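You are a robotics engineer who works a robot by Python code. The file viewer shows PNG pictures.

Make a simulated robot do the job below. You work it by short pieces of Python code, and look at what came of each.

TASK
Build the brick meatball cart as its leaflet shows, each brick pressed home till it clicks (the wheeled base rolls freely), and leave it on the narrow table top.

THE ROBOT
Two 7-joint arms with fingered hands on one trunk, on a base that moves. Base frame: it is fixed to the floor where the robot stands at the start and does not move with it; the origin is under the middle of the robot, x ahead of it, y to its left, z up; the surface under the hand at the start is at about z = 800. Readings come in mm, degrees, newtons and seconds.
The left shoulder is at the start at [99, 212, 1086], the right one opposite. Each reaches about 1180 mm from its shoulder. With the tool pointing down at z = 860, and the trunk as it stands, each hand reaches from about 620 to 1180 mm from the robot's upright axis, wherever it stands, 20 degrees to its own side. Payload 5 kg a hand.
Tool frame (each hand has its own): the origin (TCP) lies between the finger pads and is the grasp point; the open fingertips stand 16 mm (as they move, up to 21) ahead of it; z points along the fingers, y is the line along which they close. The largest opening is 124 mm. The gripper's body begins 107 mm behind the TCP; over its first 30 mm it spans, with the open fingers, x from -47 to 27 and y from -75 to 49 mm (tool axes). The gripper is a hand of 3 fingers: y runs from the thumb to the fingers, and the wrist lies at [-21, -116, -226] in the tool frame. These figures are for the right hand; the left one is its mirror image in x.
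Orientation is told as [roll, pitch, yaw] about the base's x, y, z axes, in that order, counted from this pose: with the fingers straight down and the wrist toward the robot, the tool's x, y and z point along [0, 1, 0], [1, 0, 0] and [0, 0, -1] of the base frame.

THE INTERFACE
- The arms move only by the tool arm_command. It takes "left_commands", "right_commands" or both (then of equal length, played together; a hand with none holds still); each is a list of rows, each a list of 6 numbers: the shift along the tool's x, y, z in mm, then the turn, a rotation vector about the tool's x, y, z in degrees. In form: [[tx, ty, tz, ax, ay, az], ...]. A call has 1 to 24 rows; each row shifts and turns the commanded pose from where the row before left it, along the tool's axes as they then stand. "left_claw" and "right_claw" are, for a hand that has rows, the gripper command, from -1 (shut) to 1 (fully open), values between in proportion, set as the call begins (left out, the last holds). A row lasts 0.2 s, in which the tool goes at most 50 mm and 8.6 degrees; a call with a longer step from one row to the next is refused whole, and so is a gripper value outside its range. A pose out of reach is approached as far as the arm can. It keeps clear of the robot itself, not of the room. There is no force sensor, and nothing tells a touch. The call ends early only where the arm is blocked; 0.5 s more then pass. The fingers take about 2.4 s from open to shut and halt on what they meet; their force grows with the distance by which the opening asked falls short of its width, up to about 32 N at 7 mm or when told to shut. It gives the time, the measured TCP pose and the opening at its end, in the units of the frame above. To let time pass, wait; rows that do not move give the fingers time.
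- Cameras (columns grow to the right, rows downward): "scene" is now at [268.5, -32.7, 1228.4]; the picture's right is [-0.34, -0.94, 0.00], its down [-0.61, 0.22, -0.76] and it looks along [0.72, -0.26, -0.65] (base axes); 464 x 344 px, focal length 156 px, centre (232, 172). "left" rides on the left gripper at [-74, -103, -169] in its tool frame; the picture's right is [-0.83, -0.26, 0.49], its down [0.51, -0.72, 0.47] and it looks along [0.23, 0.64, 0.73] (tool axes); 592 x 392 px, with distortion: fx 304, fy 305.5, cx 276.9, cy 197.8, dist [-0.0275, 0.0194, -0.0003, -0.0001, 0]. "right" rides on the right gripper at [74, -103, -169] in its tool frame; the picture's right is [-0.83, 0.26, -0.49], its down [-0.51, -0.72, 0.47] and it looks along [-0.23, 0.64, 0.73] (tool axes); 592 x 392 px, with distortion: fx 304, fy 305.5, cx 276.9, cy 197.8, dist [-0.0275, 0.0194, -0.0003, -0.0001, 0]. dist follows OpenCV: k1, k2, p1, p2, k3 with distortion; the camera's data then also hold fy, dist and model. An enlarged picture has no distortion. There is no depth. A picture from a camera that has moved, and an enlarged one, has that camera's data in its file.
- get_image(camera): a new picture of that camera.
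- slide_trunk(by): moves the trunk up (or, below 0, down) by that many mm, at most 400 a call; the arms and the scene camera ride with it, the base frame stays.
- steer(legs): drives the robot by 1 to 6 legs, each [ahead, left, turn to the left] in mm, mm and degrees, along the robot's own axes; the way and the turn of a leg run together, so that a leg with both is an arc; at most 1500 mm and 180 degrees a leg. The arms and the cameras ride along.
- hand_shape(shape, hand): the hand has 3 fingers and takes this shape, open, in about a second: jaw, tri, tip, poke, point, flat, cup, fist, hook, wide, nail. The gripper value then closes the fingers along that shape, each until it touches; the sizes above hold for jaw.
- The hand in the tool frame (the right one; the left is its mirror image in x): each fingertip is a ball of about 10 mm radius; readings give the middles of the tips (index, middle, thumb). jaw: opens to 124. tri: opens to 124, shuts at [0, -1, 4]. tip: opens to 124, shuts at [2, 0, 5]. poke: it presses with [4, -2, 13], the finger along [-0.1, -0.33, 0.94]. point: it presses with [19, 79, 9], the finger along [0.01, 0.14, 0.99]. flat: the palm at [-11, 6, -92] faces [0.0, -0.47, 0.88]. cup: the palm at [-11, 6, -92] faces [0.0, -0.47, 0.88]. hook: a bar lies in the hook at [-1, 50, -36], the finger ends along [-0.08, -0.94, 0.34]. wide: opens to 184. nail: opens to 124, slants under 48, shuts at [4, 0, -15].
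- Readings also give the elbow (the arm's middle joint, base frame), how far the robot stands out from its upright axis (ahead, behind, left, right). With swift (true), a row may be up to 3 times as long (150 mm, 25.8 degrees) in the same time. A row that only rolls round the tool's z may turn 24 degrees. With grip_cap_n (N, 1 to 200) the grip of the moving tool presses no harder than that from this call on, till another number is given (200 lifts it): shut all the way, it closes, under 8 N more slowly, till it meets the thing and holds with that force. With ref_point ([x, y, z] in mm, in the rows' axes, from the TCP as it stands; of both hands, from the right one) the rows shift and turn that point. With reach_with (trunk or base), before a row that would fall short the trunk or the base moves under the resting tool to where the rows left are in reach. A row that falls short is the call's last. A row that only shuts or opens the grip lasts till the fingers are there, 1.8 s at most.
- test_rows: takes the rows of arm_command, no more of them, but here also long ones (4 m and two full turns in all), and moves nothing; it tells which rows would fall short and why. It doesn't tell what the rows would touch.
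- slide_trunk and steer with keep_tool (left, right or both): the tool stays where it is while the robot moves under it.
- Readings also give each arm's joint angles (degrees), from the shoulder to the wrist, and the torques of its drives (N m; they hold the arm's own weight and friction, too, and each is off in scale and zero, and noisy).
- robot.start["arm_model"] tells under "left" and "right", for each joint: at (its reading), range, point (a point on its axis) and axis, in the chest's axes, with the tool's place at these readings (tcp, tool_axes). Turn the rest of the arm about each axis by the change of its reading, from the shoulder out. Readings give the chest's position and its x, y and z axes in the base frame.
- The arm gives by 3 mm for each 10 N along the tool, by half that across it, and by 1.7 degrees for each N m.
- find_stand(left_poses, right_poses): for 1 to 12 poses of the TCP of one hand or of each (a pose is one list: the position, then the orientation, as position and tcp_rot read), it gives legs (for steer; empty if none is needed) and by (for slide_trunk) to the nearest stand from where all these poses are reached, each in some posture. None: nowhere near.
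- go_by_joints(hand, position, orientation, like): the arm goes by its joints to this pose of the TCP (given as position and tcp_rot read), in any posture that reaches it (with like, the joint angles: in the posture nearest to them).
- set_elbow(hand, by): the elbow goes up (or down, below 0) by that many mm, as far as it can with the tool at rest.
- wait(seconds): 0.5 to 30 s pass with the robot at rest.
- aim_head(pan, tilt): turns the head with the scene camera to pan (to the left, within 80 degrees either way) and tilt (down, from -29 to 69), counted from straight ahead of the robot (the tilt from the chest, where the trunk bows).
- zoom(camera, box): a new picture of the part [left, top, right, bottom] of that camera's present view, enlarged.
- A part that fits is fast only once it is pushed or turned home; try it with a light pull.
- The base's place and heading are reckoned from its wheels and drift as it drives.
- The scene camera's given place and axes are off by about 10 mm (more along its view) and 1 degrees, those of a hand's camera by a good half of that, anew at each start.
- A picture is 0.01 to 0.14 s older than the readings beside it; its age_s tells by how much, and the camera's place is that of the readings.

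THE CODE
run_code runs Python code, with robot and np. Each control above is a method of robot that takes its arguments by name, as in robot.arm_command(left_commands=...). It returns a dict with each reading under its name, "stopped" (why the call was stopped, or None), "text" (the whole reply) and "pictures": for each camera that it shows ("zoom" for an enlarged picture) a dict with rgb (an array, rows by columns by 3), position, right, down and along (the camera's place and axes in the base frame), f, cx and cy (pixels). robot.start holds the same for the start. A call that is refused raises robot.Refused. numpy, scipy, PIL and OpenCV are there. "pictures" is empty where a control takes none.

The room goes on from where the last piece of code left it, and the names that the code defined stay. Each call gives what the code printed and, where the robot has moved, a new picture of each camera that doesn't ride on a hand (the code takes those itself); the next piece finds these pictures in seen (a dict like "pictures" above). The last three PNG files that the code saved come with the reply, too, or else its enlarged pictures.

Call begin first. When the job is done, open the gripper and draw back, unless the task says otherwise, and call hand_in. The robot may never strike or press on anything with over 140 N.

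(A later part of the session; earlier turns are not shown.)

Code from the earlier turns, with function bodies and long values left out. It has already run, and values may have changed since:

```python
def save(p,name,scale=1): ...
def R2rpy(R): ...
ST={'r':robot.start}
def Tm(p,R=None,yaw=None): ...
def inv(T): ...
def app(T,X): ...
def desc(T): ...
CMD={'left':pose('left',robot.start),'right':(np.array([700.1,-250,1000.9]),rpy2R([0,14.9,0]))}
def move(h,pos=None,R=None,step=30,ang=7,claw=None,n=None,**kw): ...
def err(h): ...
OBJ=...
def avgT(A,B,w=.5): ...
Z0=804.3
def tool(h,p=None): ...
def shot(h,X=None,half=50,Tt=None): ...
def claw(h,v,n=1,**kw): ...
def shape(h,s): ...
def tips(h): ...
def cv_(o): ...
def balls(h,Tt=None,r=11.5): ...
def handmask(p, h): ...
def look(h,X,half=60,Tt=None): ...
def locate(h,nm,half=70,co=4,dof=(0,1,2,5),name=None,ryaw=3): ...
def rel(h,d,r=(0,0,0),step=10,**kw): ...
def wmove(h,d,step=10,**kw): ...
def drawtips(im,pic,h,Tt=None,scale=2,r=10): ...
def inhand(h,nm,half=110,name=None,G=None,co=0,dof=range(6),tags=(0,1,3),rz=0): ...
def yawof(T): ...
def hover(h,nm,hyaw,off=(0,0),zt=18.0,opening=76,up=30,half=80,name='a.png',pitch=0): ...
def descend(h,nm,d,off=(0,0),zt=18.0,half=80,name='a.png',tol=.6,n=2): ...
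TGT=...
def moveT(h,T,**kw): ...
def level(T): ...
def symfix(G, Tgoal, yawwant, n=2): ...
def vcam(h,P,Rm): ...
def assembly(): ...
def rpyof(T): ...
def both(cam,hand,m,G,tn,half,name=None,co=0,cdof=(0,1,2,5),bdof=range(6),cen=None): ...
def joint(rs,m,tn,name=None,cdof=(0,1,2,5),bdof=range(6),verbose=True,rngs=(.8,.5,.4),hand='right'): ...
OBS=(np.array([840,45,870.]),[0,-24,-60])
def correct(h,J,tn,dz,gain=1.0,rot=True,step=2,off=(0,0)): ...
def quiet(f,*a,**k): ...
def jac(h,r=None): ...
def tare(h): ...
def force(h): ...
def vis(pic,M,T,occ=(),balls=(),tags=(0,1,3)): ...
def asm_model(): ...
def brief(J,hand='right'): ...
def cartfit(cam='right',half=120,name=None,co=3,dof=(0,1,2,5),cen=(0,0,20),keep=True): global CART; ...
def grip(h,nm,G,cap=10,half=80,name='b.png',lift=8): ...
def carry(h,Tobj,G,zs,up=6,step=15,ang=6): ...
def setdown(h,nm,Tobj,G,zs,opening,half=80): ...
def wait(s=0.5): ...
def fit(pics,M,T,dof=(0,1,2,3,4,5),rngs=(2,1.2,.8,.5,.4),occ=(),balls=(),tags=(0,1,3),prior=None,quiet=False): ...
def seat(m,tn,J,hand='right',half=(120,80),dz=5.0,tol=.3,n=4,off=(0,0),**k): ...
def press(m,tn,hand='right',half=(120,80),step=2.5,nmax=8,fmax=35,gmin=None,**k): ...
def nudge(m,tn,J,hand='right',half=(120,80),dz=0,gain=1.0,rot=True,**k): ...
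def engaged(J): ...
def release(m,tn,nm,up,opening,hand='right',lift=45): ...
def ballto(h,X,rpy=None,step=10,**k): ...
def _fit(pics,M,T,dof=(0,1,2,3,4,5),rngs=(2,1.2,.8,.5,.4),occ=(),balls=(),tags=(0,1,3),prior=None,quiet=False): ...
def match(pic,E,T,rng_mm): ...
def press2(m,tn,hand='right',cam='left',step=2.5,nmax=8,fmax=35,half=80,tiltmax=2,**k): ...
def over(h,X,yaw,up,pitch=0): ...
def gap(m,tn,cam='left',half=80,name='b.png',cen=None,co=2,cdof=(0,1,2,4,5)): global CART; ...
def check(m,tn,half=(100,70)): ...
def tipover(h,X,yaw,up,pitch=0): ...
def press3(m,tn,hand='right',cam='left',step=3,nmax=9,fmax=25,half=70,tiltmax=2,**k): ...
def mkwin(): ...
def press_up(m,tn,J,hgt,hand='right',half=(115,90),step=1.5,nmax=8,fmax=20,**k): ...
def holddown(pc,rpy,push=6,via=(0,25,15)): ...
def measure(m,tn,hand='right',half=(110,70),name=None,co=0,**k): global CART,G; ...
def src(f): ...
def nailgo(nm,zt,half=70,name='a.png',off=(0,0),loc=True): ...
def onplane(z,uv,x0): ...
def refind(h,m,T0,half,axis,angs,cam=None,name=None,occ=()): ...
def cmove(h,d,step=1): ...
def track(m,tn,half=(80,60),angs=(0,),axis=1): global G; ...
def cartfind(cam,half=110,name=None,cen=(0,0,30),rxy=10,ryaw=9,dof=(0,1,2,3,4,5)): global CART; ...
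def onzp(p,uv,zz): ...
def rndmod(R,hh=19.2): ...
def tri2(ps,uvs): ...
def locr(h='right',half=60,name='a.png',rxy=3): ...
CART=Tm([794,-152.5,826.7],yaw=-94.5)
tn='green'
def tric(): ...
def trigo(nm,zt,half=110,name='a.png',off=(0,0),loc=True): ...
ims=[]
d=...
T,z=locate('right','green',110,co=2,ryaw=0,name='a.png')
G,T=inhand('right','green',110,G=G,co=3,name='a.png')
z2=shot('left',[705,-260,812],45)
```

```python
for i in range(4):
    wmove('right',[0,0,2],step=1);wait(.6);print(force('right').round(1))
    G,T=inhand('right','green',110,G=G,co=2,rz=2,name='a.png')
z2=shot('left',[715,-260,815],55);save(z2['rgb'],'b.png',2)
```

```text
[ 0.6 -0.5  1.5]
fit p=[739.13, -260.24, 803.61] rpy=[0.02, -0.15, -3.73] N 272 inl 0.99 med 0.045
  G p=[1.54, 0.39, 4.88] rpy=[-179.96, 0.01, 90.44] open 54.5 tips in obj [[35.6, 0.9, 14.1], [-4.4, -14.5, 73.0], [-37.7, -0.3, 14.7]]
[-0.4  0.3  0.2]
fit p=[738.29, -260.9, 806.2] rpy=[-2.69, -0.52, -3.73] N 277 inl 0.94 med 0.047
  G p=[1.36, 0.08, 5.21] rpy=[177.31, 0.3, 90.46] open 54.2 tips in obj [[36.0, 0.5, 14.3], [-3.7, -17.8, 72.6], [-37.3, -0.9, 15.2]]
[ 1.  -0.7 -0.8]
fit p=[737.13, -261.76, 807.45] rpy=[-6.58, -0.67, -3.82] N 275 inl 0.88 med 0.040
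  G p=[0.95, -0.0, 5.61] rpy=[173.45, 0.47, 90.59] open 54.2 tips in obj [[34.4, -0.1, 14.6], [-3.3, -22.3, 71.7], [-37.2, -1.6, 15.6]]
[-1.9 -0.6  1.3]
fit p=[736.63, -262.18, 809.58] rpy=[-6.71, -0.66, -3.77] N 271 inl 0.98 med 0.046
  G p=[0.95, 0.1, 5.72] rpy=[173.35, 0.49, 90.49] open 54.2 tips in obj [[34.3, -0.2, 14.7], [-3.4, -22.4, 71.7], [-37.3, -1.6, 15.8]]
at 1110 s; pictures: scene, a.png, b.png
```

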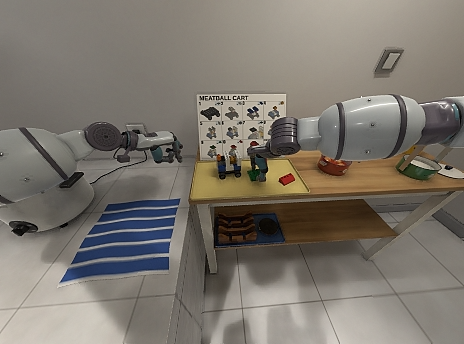

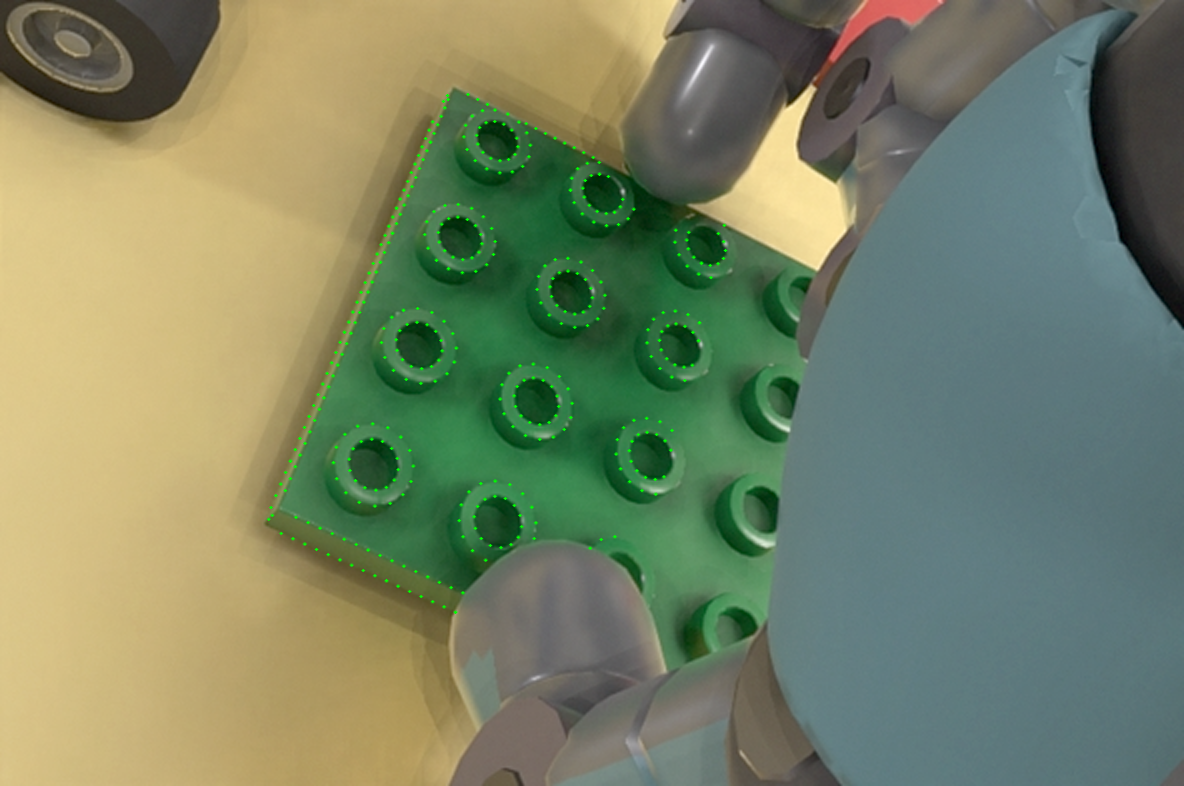

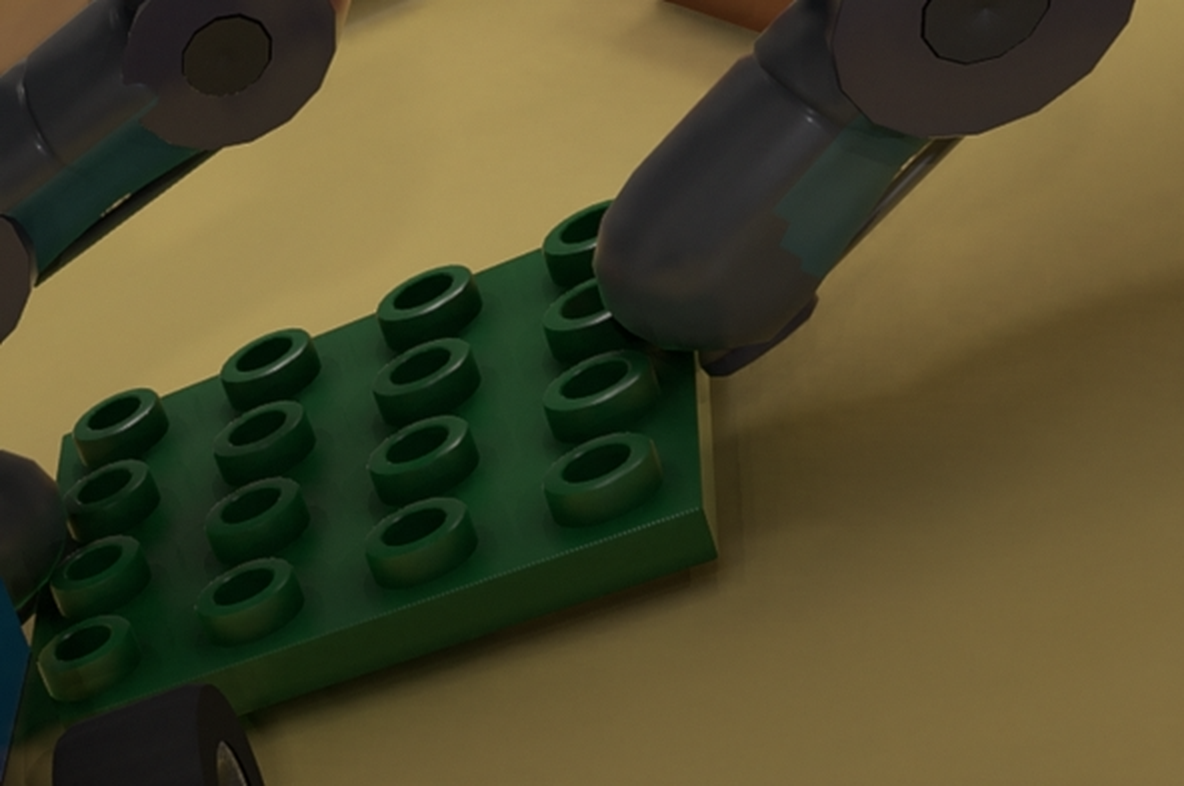

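```python
wmove('right',[0,0,3],step=1);wait(2.5)
G,T=inhand('right','green',110,G=G,co=2,rz=2)
move('right',None,[6.7,0.3,-3],ang=2);wait(2.5)
G,T=inhand('right','green',110,G=G,co=2,rz=2,name='a.png')
```

```text
fit p=[738.9, -261.15, 812.47] rpy=[-6.7, 0.53, -4.79] N 279 inl 0.97 med 0.035
  G p=[1.48, 1.2, 4.85] rpy=[173.29, -0.72, 91.55] open 53.9 tips in obj [[35.7, 0.3, 14.9], [-5.7, -22.7, 71.2], [-36.7, -0.9, 17.1]]
fit p=[736.62, -260.39, 813.17] rpy=[-0.32, 0.31, -3.92] N 278 inl 0.97 med 0.036
  G p=[1.38, 0.48, 4.98] rpy=[173.07, -0.16, 91.14] open 53.8 tips in obj [[36.2, -0.8, 15.3], [-4.4, -22.8, 71.3], [-37.4, -1.3, 15.6]]
at 1117 s; pictures: scene, a.png
```

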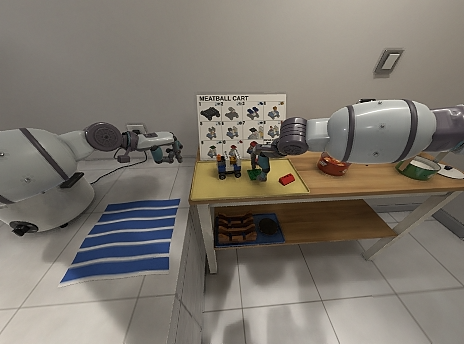

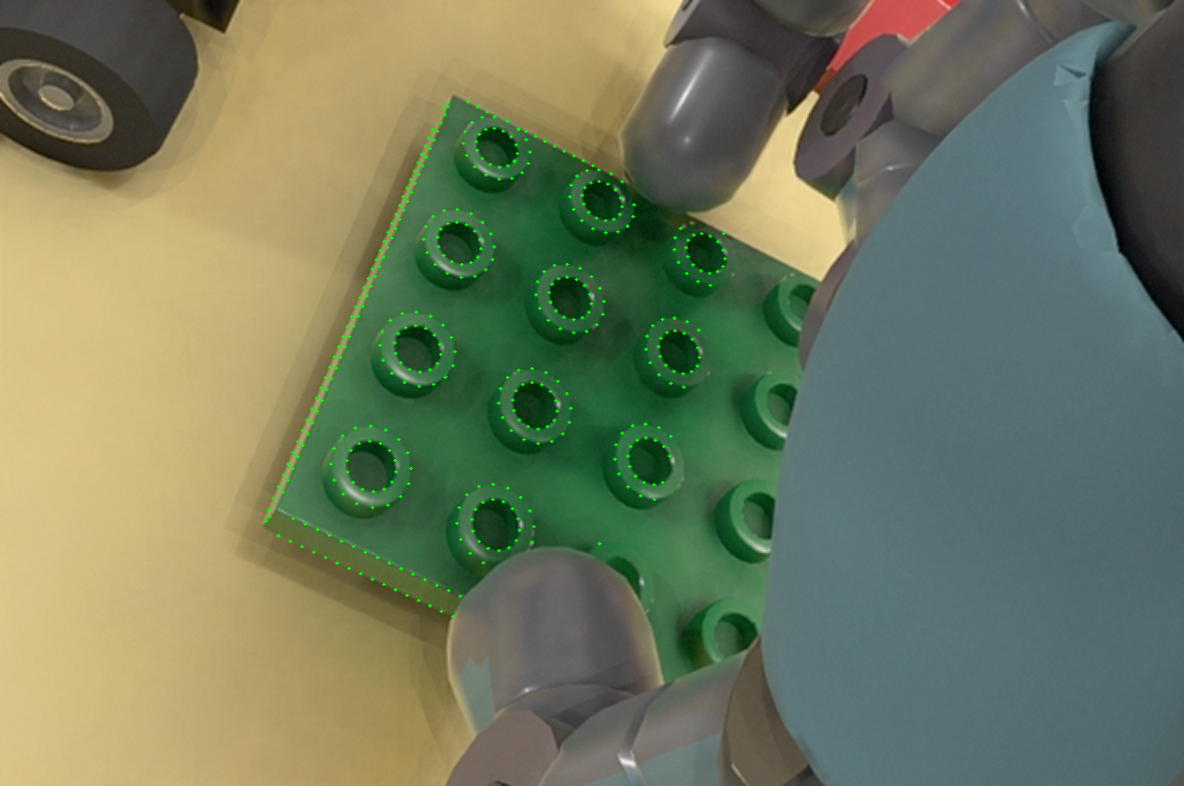

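```python
Tg=CART@TGT[tn];G=symfix(G,Tg,-3,4);Th=Tg@inv(G);print(desc(Tg),R2rpy(Th[:3,:3]))
wmove('right',[0,0,Th[2,3]+18-CMD['right'][0][2]],step=6);wait(.4)
G,T=inhand('right','green',110,G=G,co=2,rz=2);Th=Tg@inv(G);e=err('right')[:3]
move('right',Th[:3,3]+[0,0,16]-e,Th[:3,:3],step=6,ang=2);move('right',Th[:3,3]+[0,0,11]-e,step=3);wait(.6)
J=quiet(measure,'p44',tn,'right',(125,90),'ab',co=3);brief(J)
```

```text
p=[793.55, -169.17, 893.9] rpy=[0.0, 0.0, -92.54] [ 6.93 -0.3  -1.42]
fit p=[738.63, -259.41, 916.67] rpy=[-0.36, -1.59, -92.66] N 277 inl 0.84 med 0.061
  G p=[1.17, -0.13, 4.52] rpy=[179.58, 8.26, 179.88] open 53.5 tips in obj [[0.8, 35.7, 14.5], [24.1, -4.4, 70.4], [1.7, -37.3, 15.4]]
D [ 1.14 -0.5  12.  ] [ 0.  -1.  -0.8] | G [1.3 0.3 4.5] | cart [ 794.1 -153.1  826.6] [  0.    0.  -92.5] | err [-1.1  3.4  4. ] open 53.7 F [ 0.  1. -4.] [0.55, 0.94, 0.78, 0.78]
at 1126 s; pictures: scene, a.png, b.png
```

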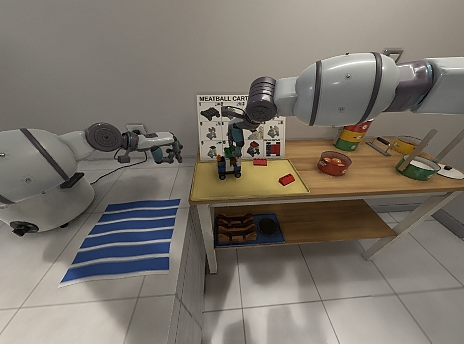

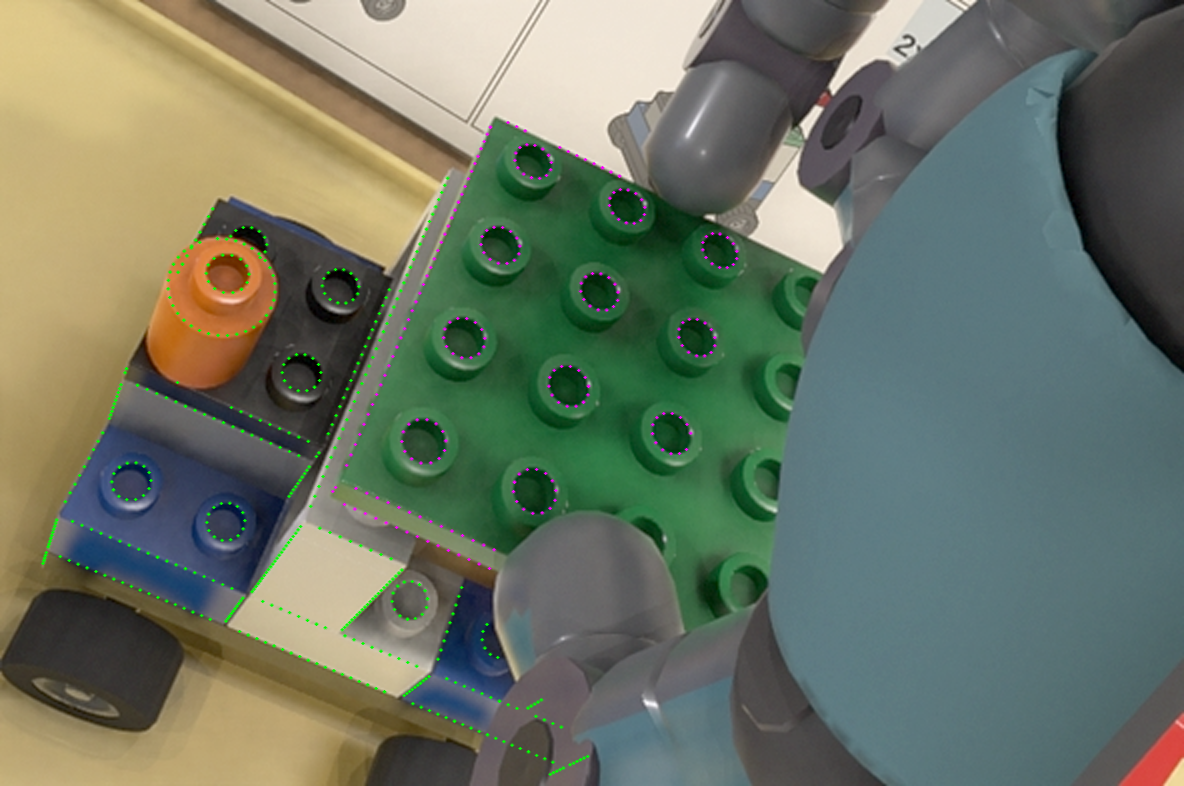

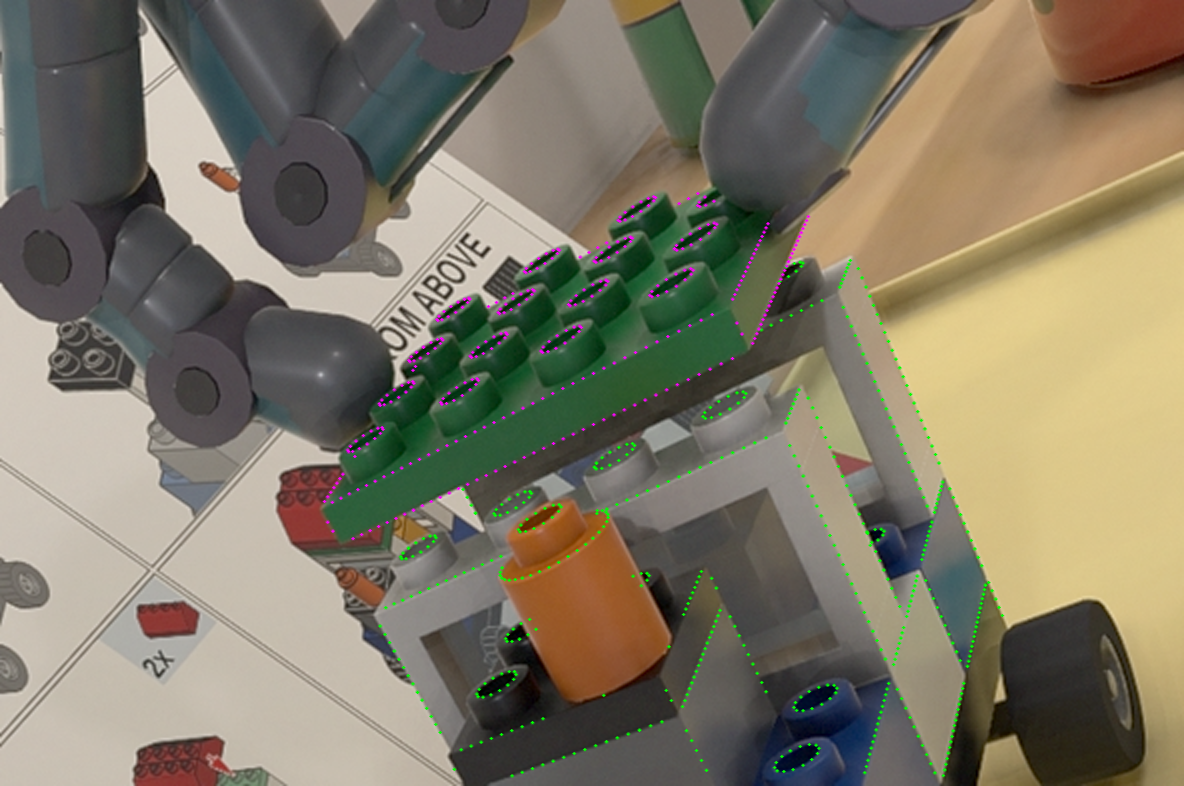

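```python
KG=dict(cen=(5,-5,60))
for dz in (6.5,5.3,5.3):
    correct('right',J,tn,dz,step=1.5,gain=.9);J=quiet(measure,'p44',tn,'right',(125,90),'ab',co=2,**KG);brief(J)
    if dz<6 and np.abs(J['D'][:2,3]).max()<.35 and abs(rpyof(J['D'])[2])<.4: break
```

```text
D [-0.65 -0.37  6.84] [-0.3 -0.1 -0.3] | G [1.3 0.2 4.5] | cart [ 794.1 -153.   827. ] [  0.    0.  -92.5] | err [-1.4  3.9  4.5] open 53.7 F [ 0.  1. -4.] [0.54, 0.89, 0.83, 0.74]
D [-0.5   0.83  5.38] [0.3 0.3 0.2] | G [1.4 0.2 4.4] | cart [ 793.9 -153.2  827. ] [  0.    0.  -92.5] | err [-1.3  4.4  4.3] open 53.7 F [-1.  1. -4.] [0.54, 0.9, 0.87, 0.69]
D [ 0.57 -0.34  5.31] [ 0.2 -0.3  0.1] | G [1.3 0.2 4.5] | cart [ 793.8 -153.2  826.7] [  0.    0.  -92.5] | err [-1.4  3.3  3.9] open 53.7 F [ 1.  1. -3.] [0.51, 0.91, 0.86, 0.71]
at 1130 s; pictures: scene, a.png, b.png
```

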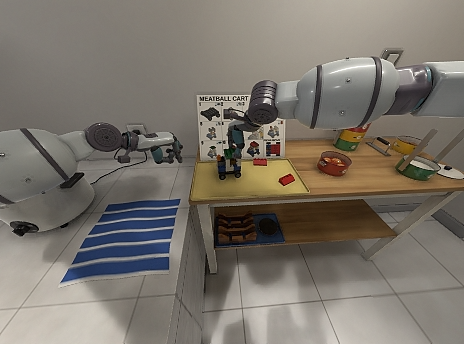

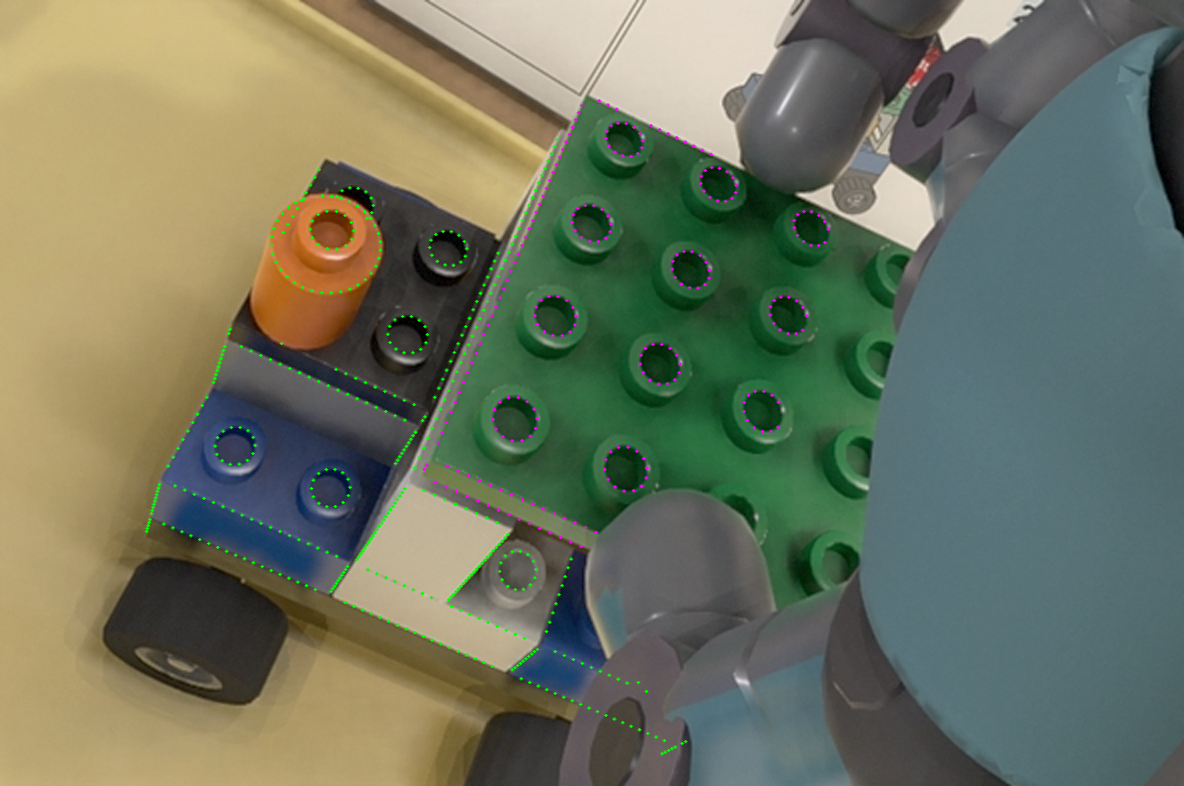

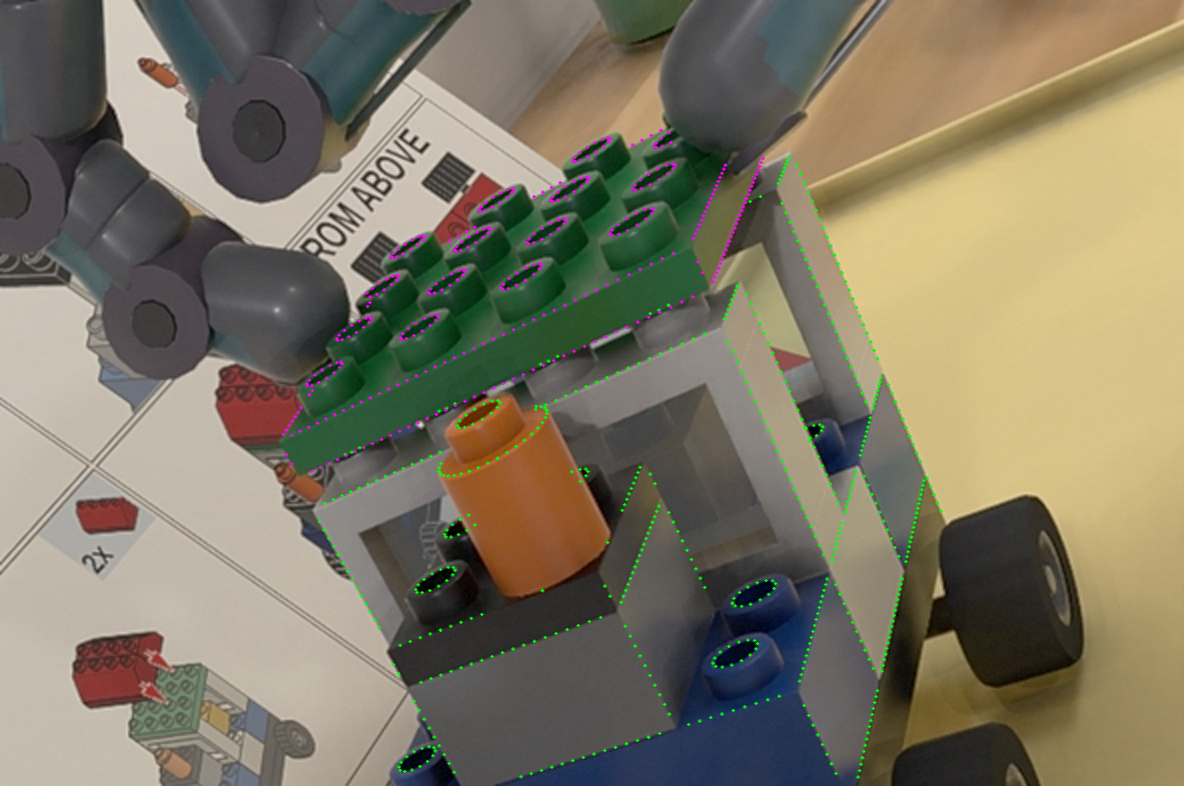

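```python
tare('right')
for i in range(6):
    off=np.abs(J['D'][:2,3]).max()
    J=nudge('p44',tn,J,half=(125,90),dz=-.8 if (off<.7 or J['D'][2,3]>5.0) else 0,gain=.6,rot=False,co=2,**KG)
    if engaged(J) or force('right')[2]>4: break
```

```text
D [-0.56 -0.09  4.29] [ 0.2 -0.2  0.2] | G [1.3 0.2 4.4] | cart [ 793.9 -152.9  827.1] [  0.    0.  -92.5] | err [-0.9  4.9  4.8] open 53.7 F [-0.  1. -1.] [0.58, 0.88, 0.88, 0.74]
D [-0.15 -0.19  3.75] [ 0.4  0.1 -0.1] | G [1.6 0.1 4.4] | cart [ 794.1 -153.5  827. ] [  0.    0.  -92.1] | err [-0.6  4.   4.6] open 53.5 F [ 0.  0. -0.] [0.53, 0.89, 0.89, 0.74]
at 1133 s; pictures: scene, a.png, b.png
```

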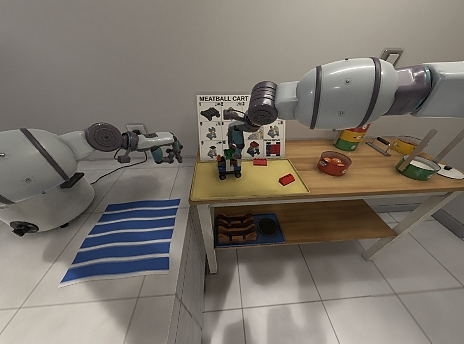

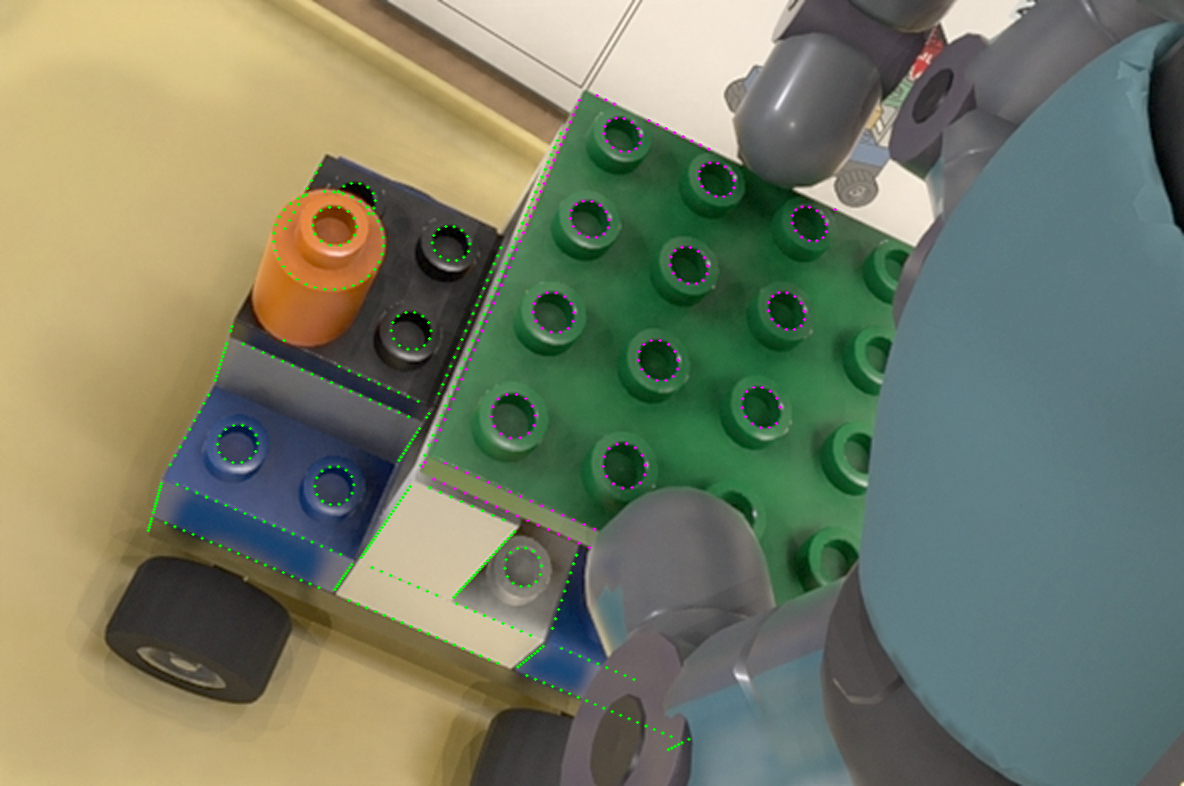

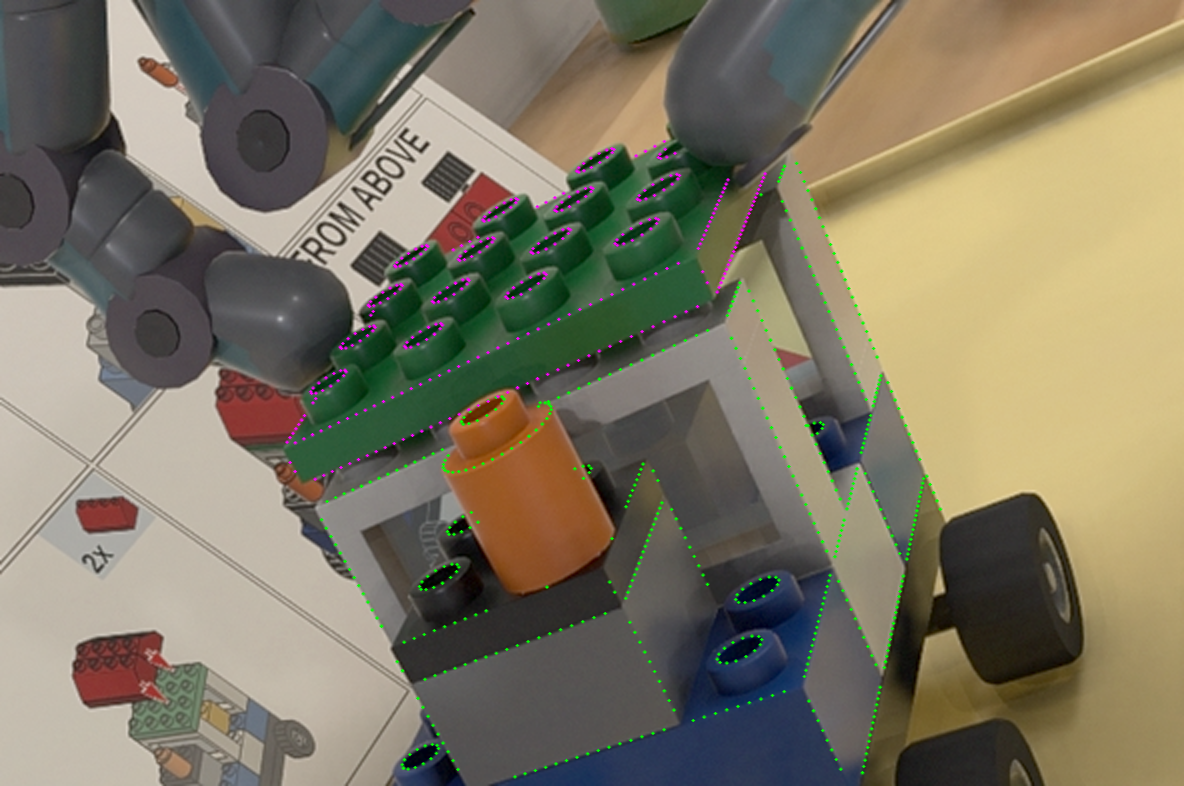

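```python
J=nudge('p44',tn,J,half=(125,90),dz=-2.0,gain=0,rot=False,co=2,**KG)
if engaged(J):
    wmove('right',[0,0,2],step=2,claw=cv_(57));wait(.5);print(force('right'),ST['r']['right_opening'])
    wmove('right',[0,0,5],step=2.5,claw=cv_(62));wait(.5);print(force('right'),ST['r']['right_opening'])
    wmove('right',[0,0,45],step=6);wait(.4)
    g=gap('p44',tn,'left',90,'b.png',cen=(5,-5,60));print(g['dz'],g['D'],g['tilt'],g['inl'],desc(g['T']))
    move('right',None,[0,0,yawof(CART)+90]);shape('right','tip');claw('right',-1,grip_cap_n=25);wait(.5);print(tips('right'))
```

```text
D [-0.2  -0.2   3.56] [ 0.3  0.2 -0.1] | G [1.7 0.  4.2] | cart [ 793.7 -153.2  827.2] [  0.    0.  -92.1] | err [-0.5  4.2  6.2] open 53.4 F [0. 0. 4.] [0.53, 0.89, 0.88, 0.74]
[ 0.3  -0.    1.29] 57.6
[-0.33 -0.85  0.11] 62.8
3.3569676785244837 [-0.2  -0.13  3.49] [0.42 0.14] (0.87, 0.51, 0.79) p=[793.76, -153.61, 827.46] rpy=[0.0, -0.03, -92.1]
[[  3.8   4.3   4.4]
 [-13.2  -4.2 -63.3]
 [ -0.9  -7.6   3.2]]
at 1146 s; pictures: scene, a.png, b.png
```

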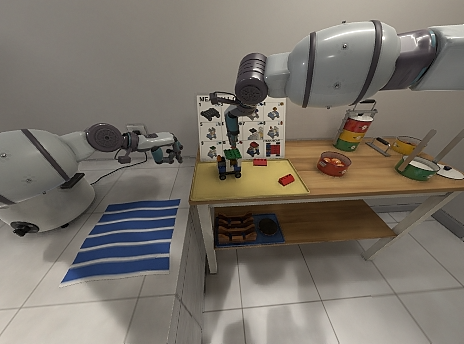

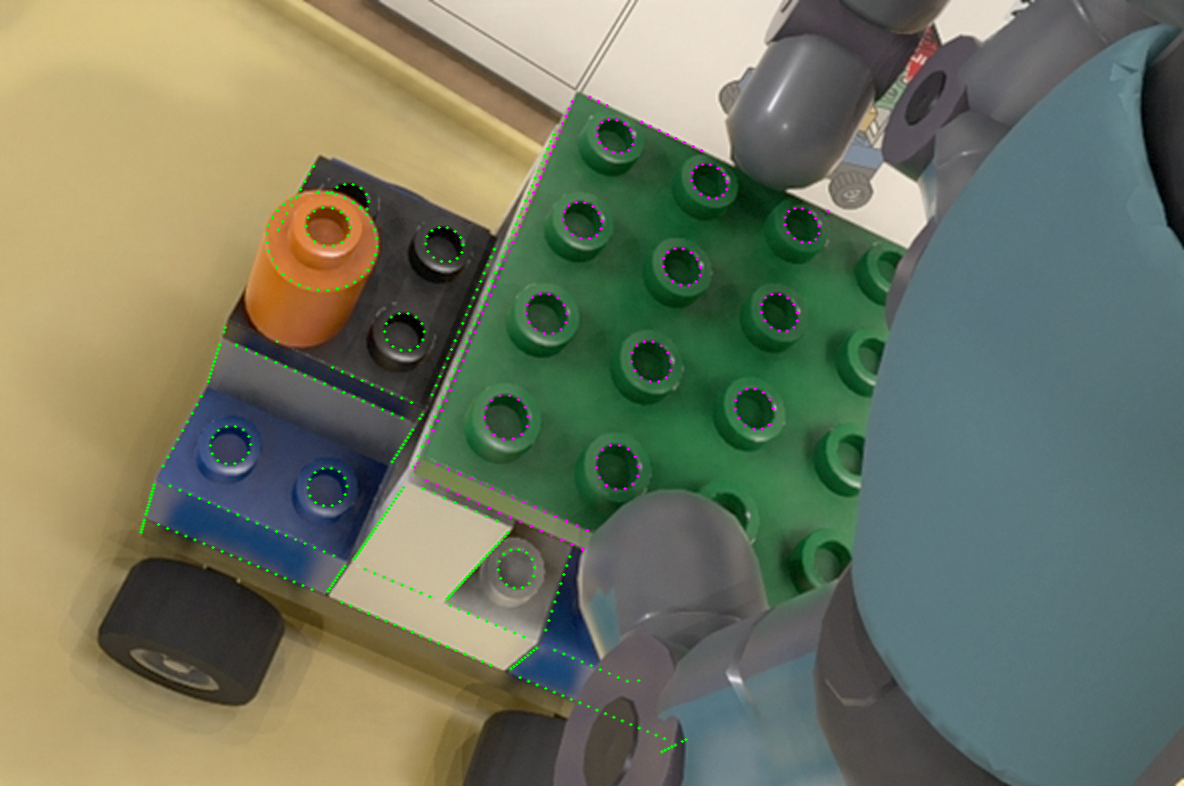

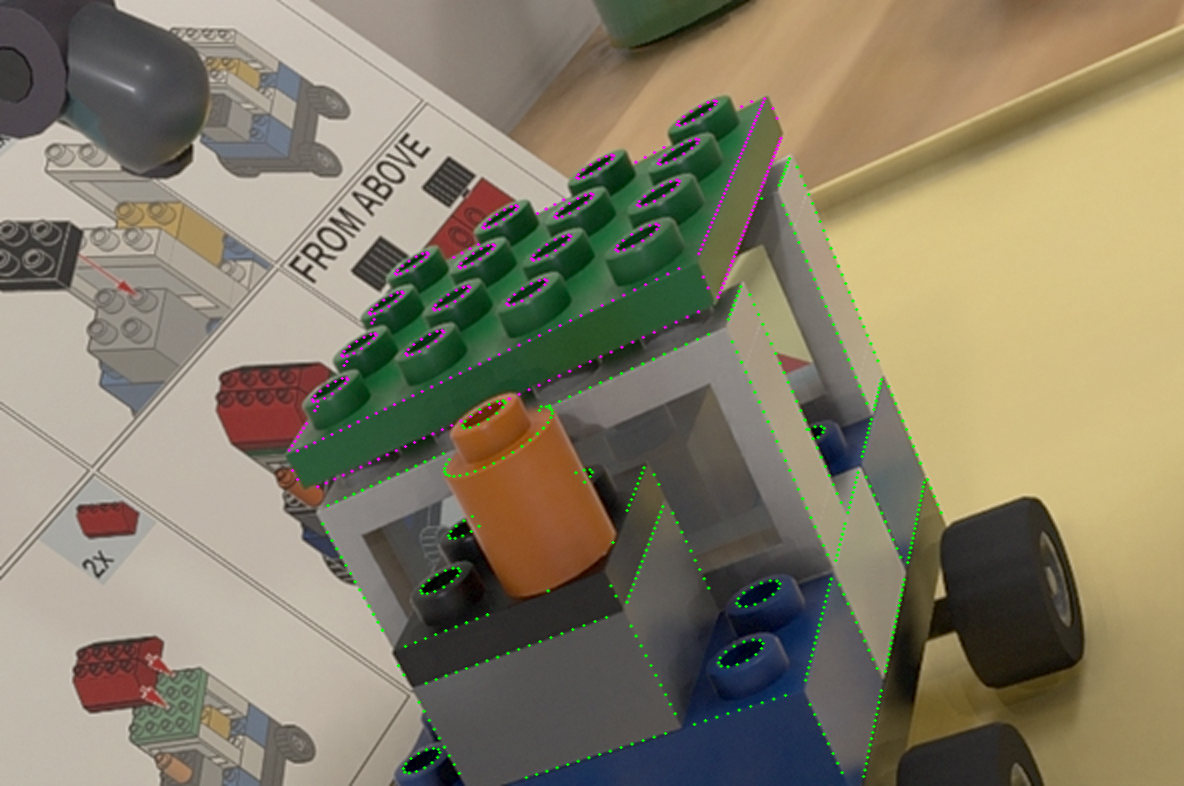

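```python
X=app(CART,[15,0,80.6]);tipover('right',X,yawof(CART)+90,2)
print(app(inv(CART)@tool('right'),tips('right')))
g,tot=press3('p44',tn,'right','left',step=3,nmax=7,fmax=30,half=90,cen=(5,-5,60))
```

```text
[[ 12.11   3.52  93.35]
 [ 29.79  -1.19 166.95]
 [ 24.73  -2.34  95.94]]
gap 3.10 [0.21 0.02 3.21] [0.6 0.2] (0.87, 0.46, 0.86) cart [ 793.6 -155.4  827.5] [  0.   -0.  -92.1] F [1. 0. 5.] err [-1.6  2.9  7.2] tips [[-5.0, 4.0, 24.0], [7.0, -7.0, 25.0]]
gap 3.08 [0.29 0.05 3.  ] [0.1 0.1] (0.86, 0.75, 0.8) cart [ 795.5 -156.1  827.6] [ -0.   -0.1 -92.2] F [-2.  1.  6.] err [-3.9  2.6  5.7] tips [[-6.0, -4.0, 21.0], [6.0, -9.0, 21.0]]
gap 3.05 [0.31 0.07 2.97] [0.2 0.1] (0.89, 0.7, 0.8) cart [ 796.4 -156.8  827.1] [  0.   -0.1 -92.2] F [-2.  0. 11.] err [-3.7  4.3  8.4] tips [[-9.0, -7.0, 22.0], [6.0, -10.0, 23.0]]
gap 2.75 [ 0.08 -0.02  2.84] [0.7 0.2] (0.87, 0.37, 0.82) cart [ 795.9 -156.6  827.5] [  0.   -0.1 -92.2] F [-1. -0. 14.] err [-3.4  4.7 11.1] tips [[-9.0, -6.0, 21.0], [6.0, -9.0, 22.0]]
gap 0.20 [ 0.36 -0.21  0.26] [-0.  -0.7] (0.84, 0.28, 0.41) cart [ 795.9 -156.   827.7] [  0.   -0.  -92.1] F [-3. -0. 17.] err [-2.8  5.6 11.9] tips [[-9.0, -6.0, 19.0], [7.0, -9.0, 19.0]]
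gap 0.16 [-0.4  -0.34  0.41] [-0.  -0.5] (0.85, 0.31, 0.38) cart [ 796.  -155.4  827.7] [  0.   -0.  -92.1] F [-3.  0. 23.] err [-3.7  5.4 16.2] tips [[-9.0, -6.0, 20.0], [7.0, -9.0, 19.0]]
gap 0.02 [ 0.15 -0.03 -0.07] [-0.1  0. ] (0.85, 0.55, 0.56) cart [ 796.5 -155.3  827.2] [  0.  -0. -92.] F [-4. -1. 25.] err [-3.3  5.9 17.5] tips [[-9.0, -6.0, 19.0], [6.0, -8.0, 18.0]]
at 1161 s; pictures: scene, b.png
```

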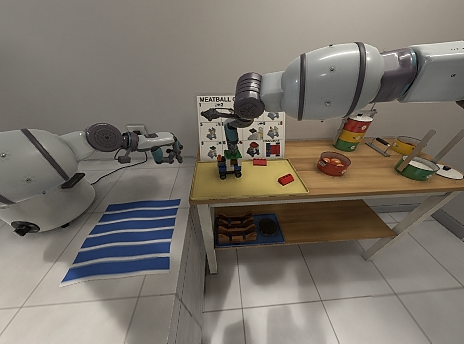

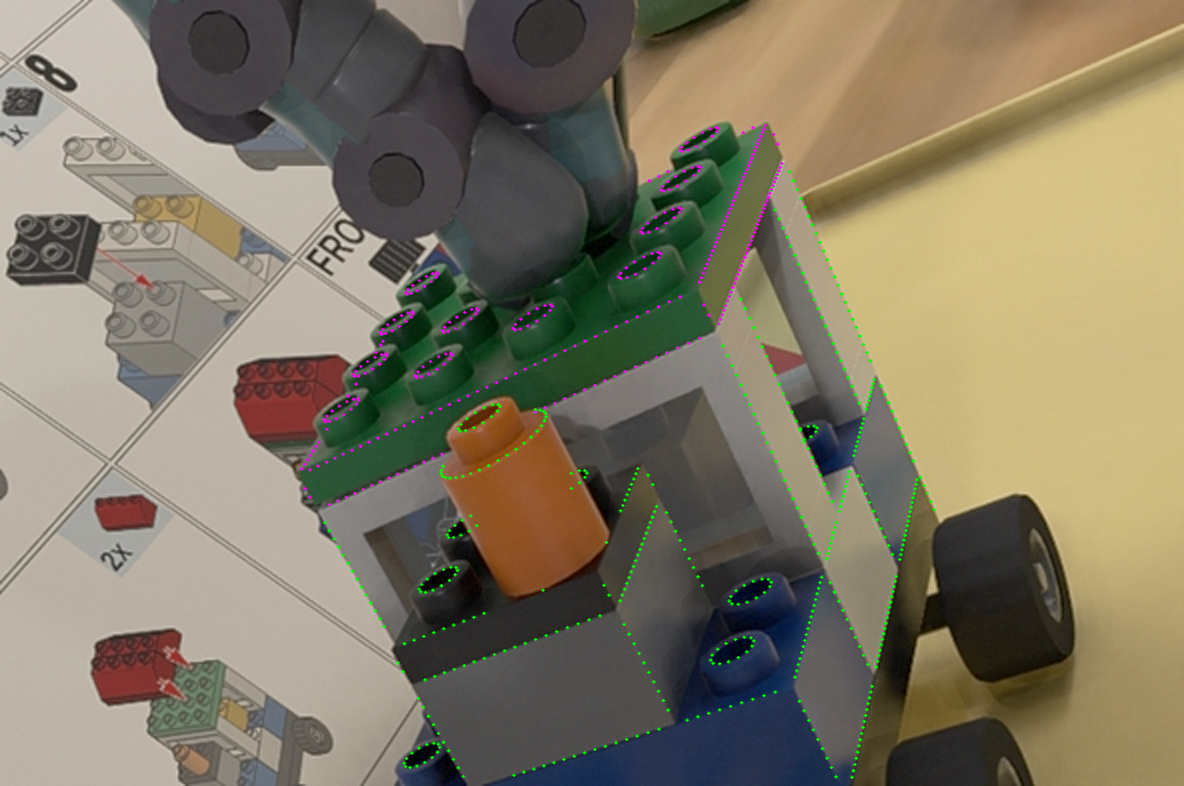

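```python
wmove('right',[0,0,-3],step=1.5);wait(.5);print(force('right'))
wmove('right',[0,0,22],step=2);claw('right',cv_(30),grip_cap_n=8);wmove('right',[0,0,30],step=6);claw('right',cv_(78));wait(.6)
T=cartfind('left',100,None,rxy=8,ryaw=4)
g=gap('p44',tn,'left',75,'b.png',cen=(5,-5,62));print(g['dz'],g['D'],g['tilt'],g['inl'],desc(g['T']))
z=shot('left',app(CART,[16,-32,67]),45);save(z['rgb'],'c.png',2)
move('right',[770,-215,950],step=10);wait(.5)
z=shot('right',app(CART,[16,-20,60]),80);save(z['rgb'],'a.png',2)
```

```text
[-2.07 -0.67 28.13]
fit p=[805.69, -165.53, 825.77] rpy=[-0.26, 0.1, -97.18] N 764 inl 0.18 med 0.211
-0.3664749701395067 [ 1.02  0.09 -0.63] [ 0.01 -0.02] (0.17, 0.2, 0.22) p=[796.53, -154.66, 826.85] rpy=[-0.0, 0.77, -92.14]
at 1171 s; pictures: scene, b.png, c.png, a.png
```

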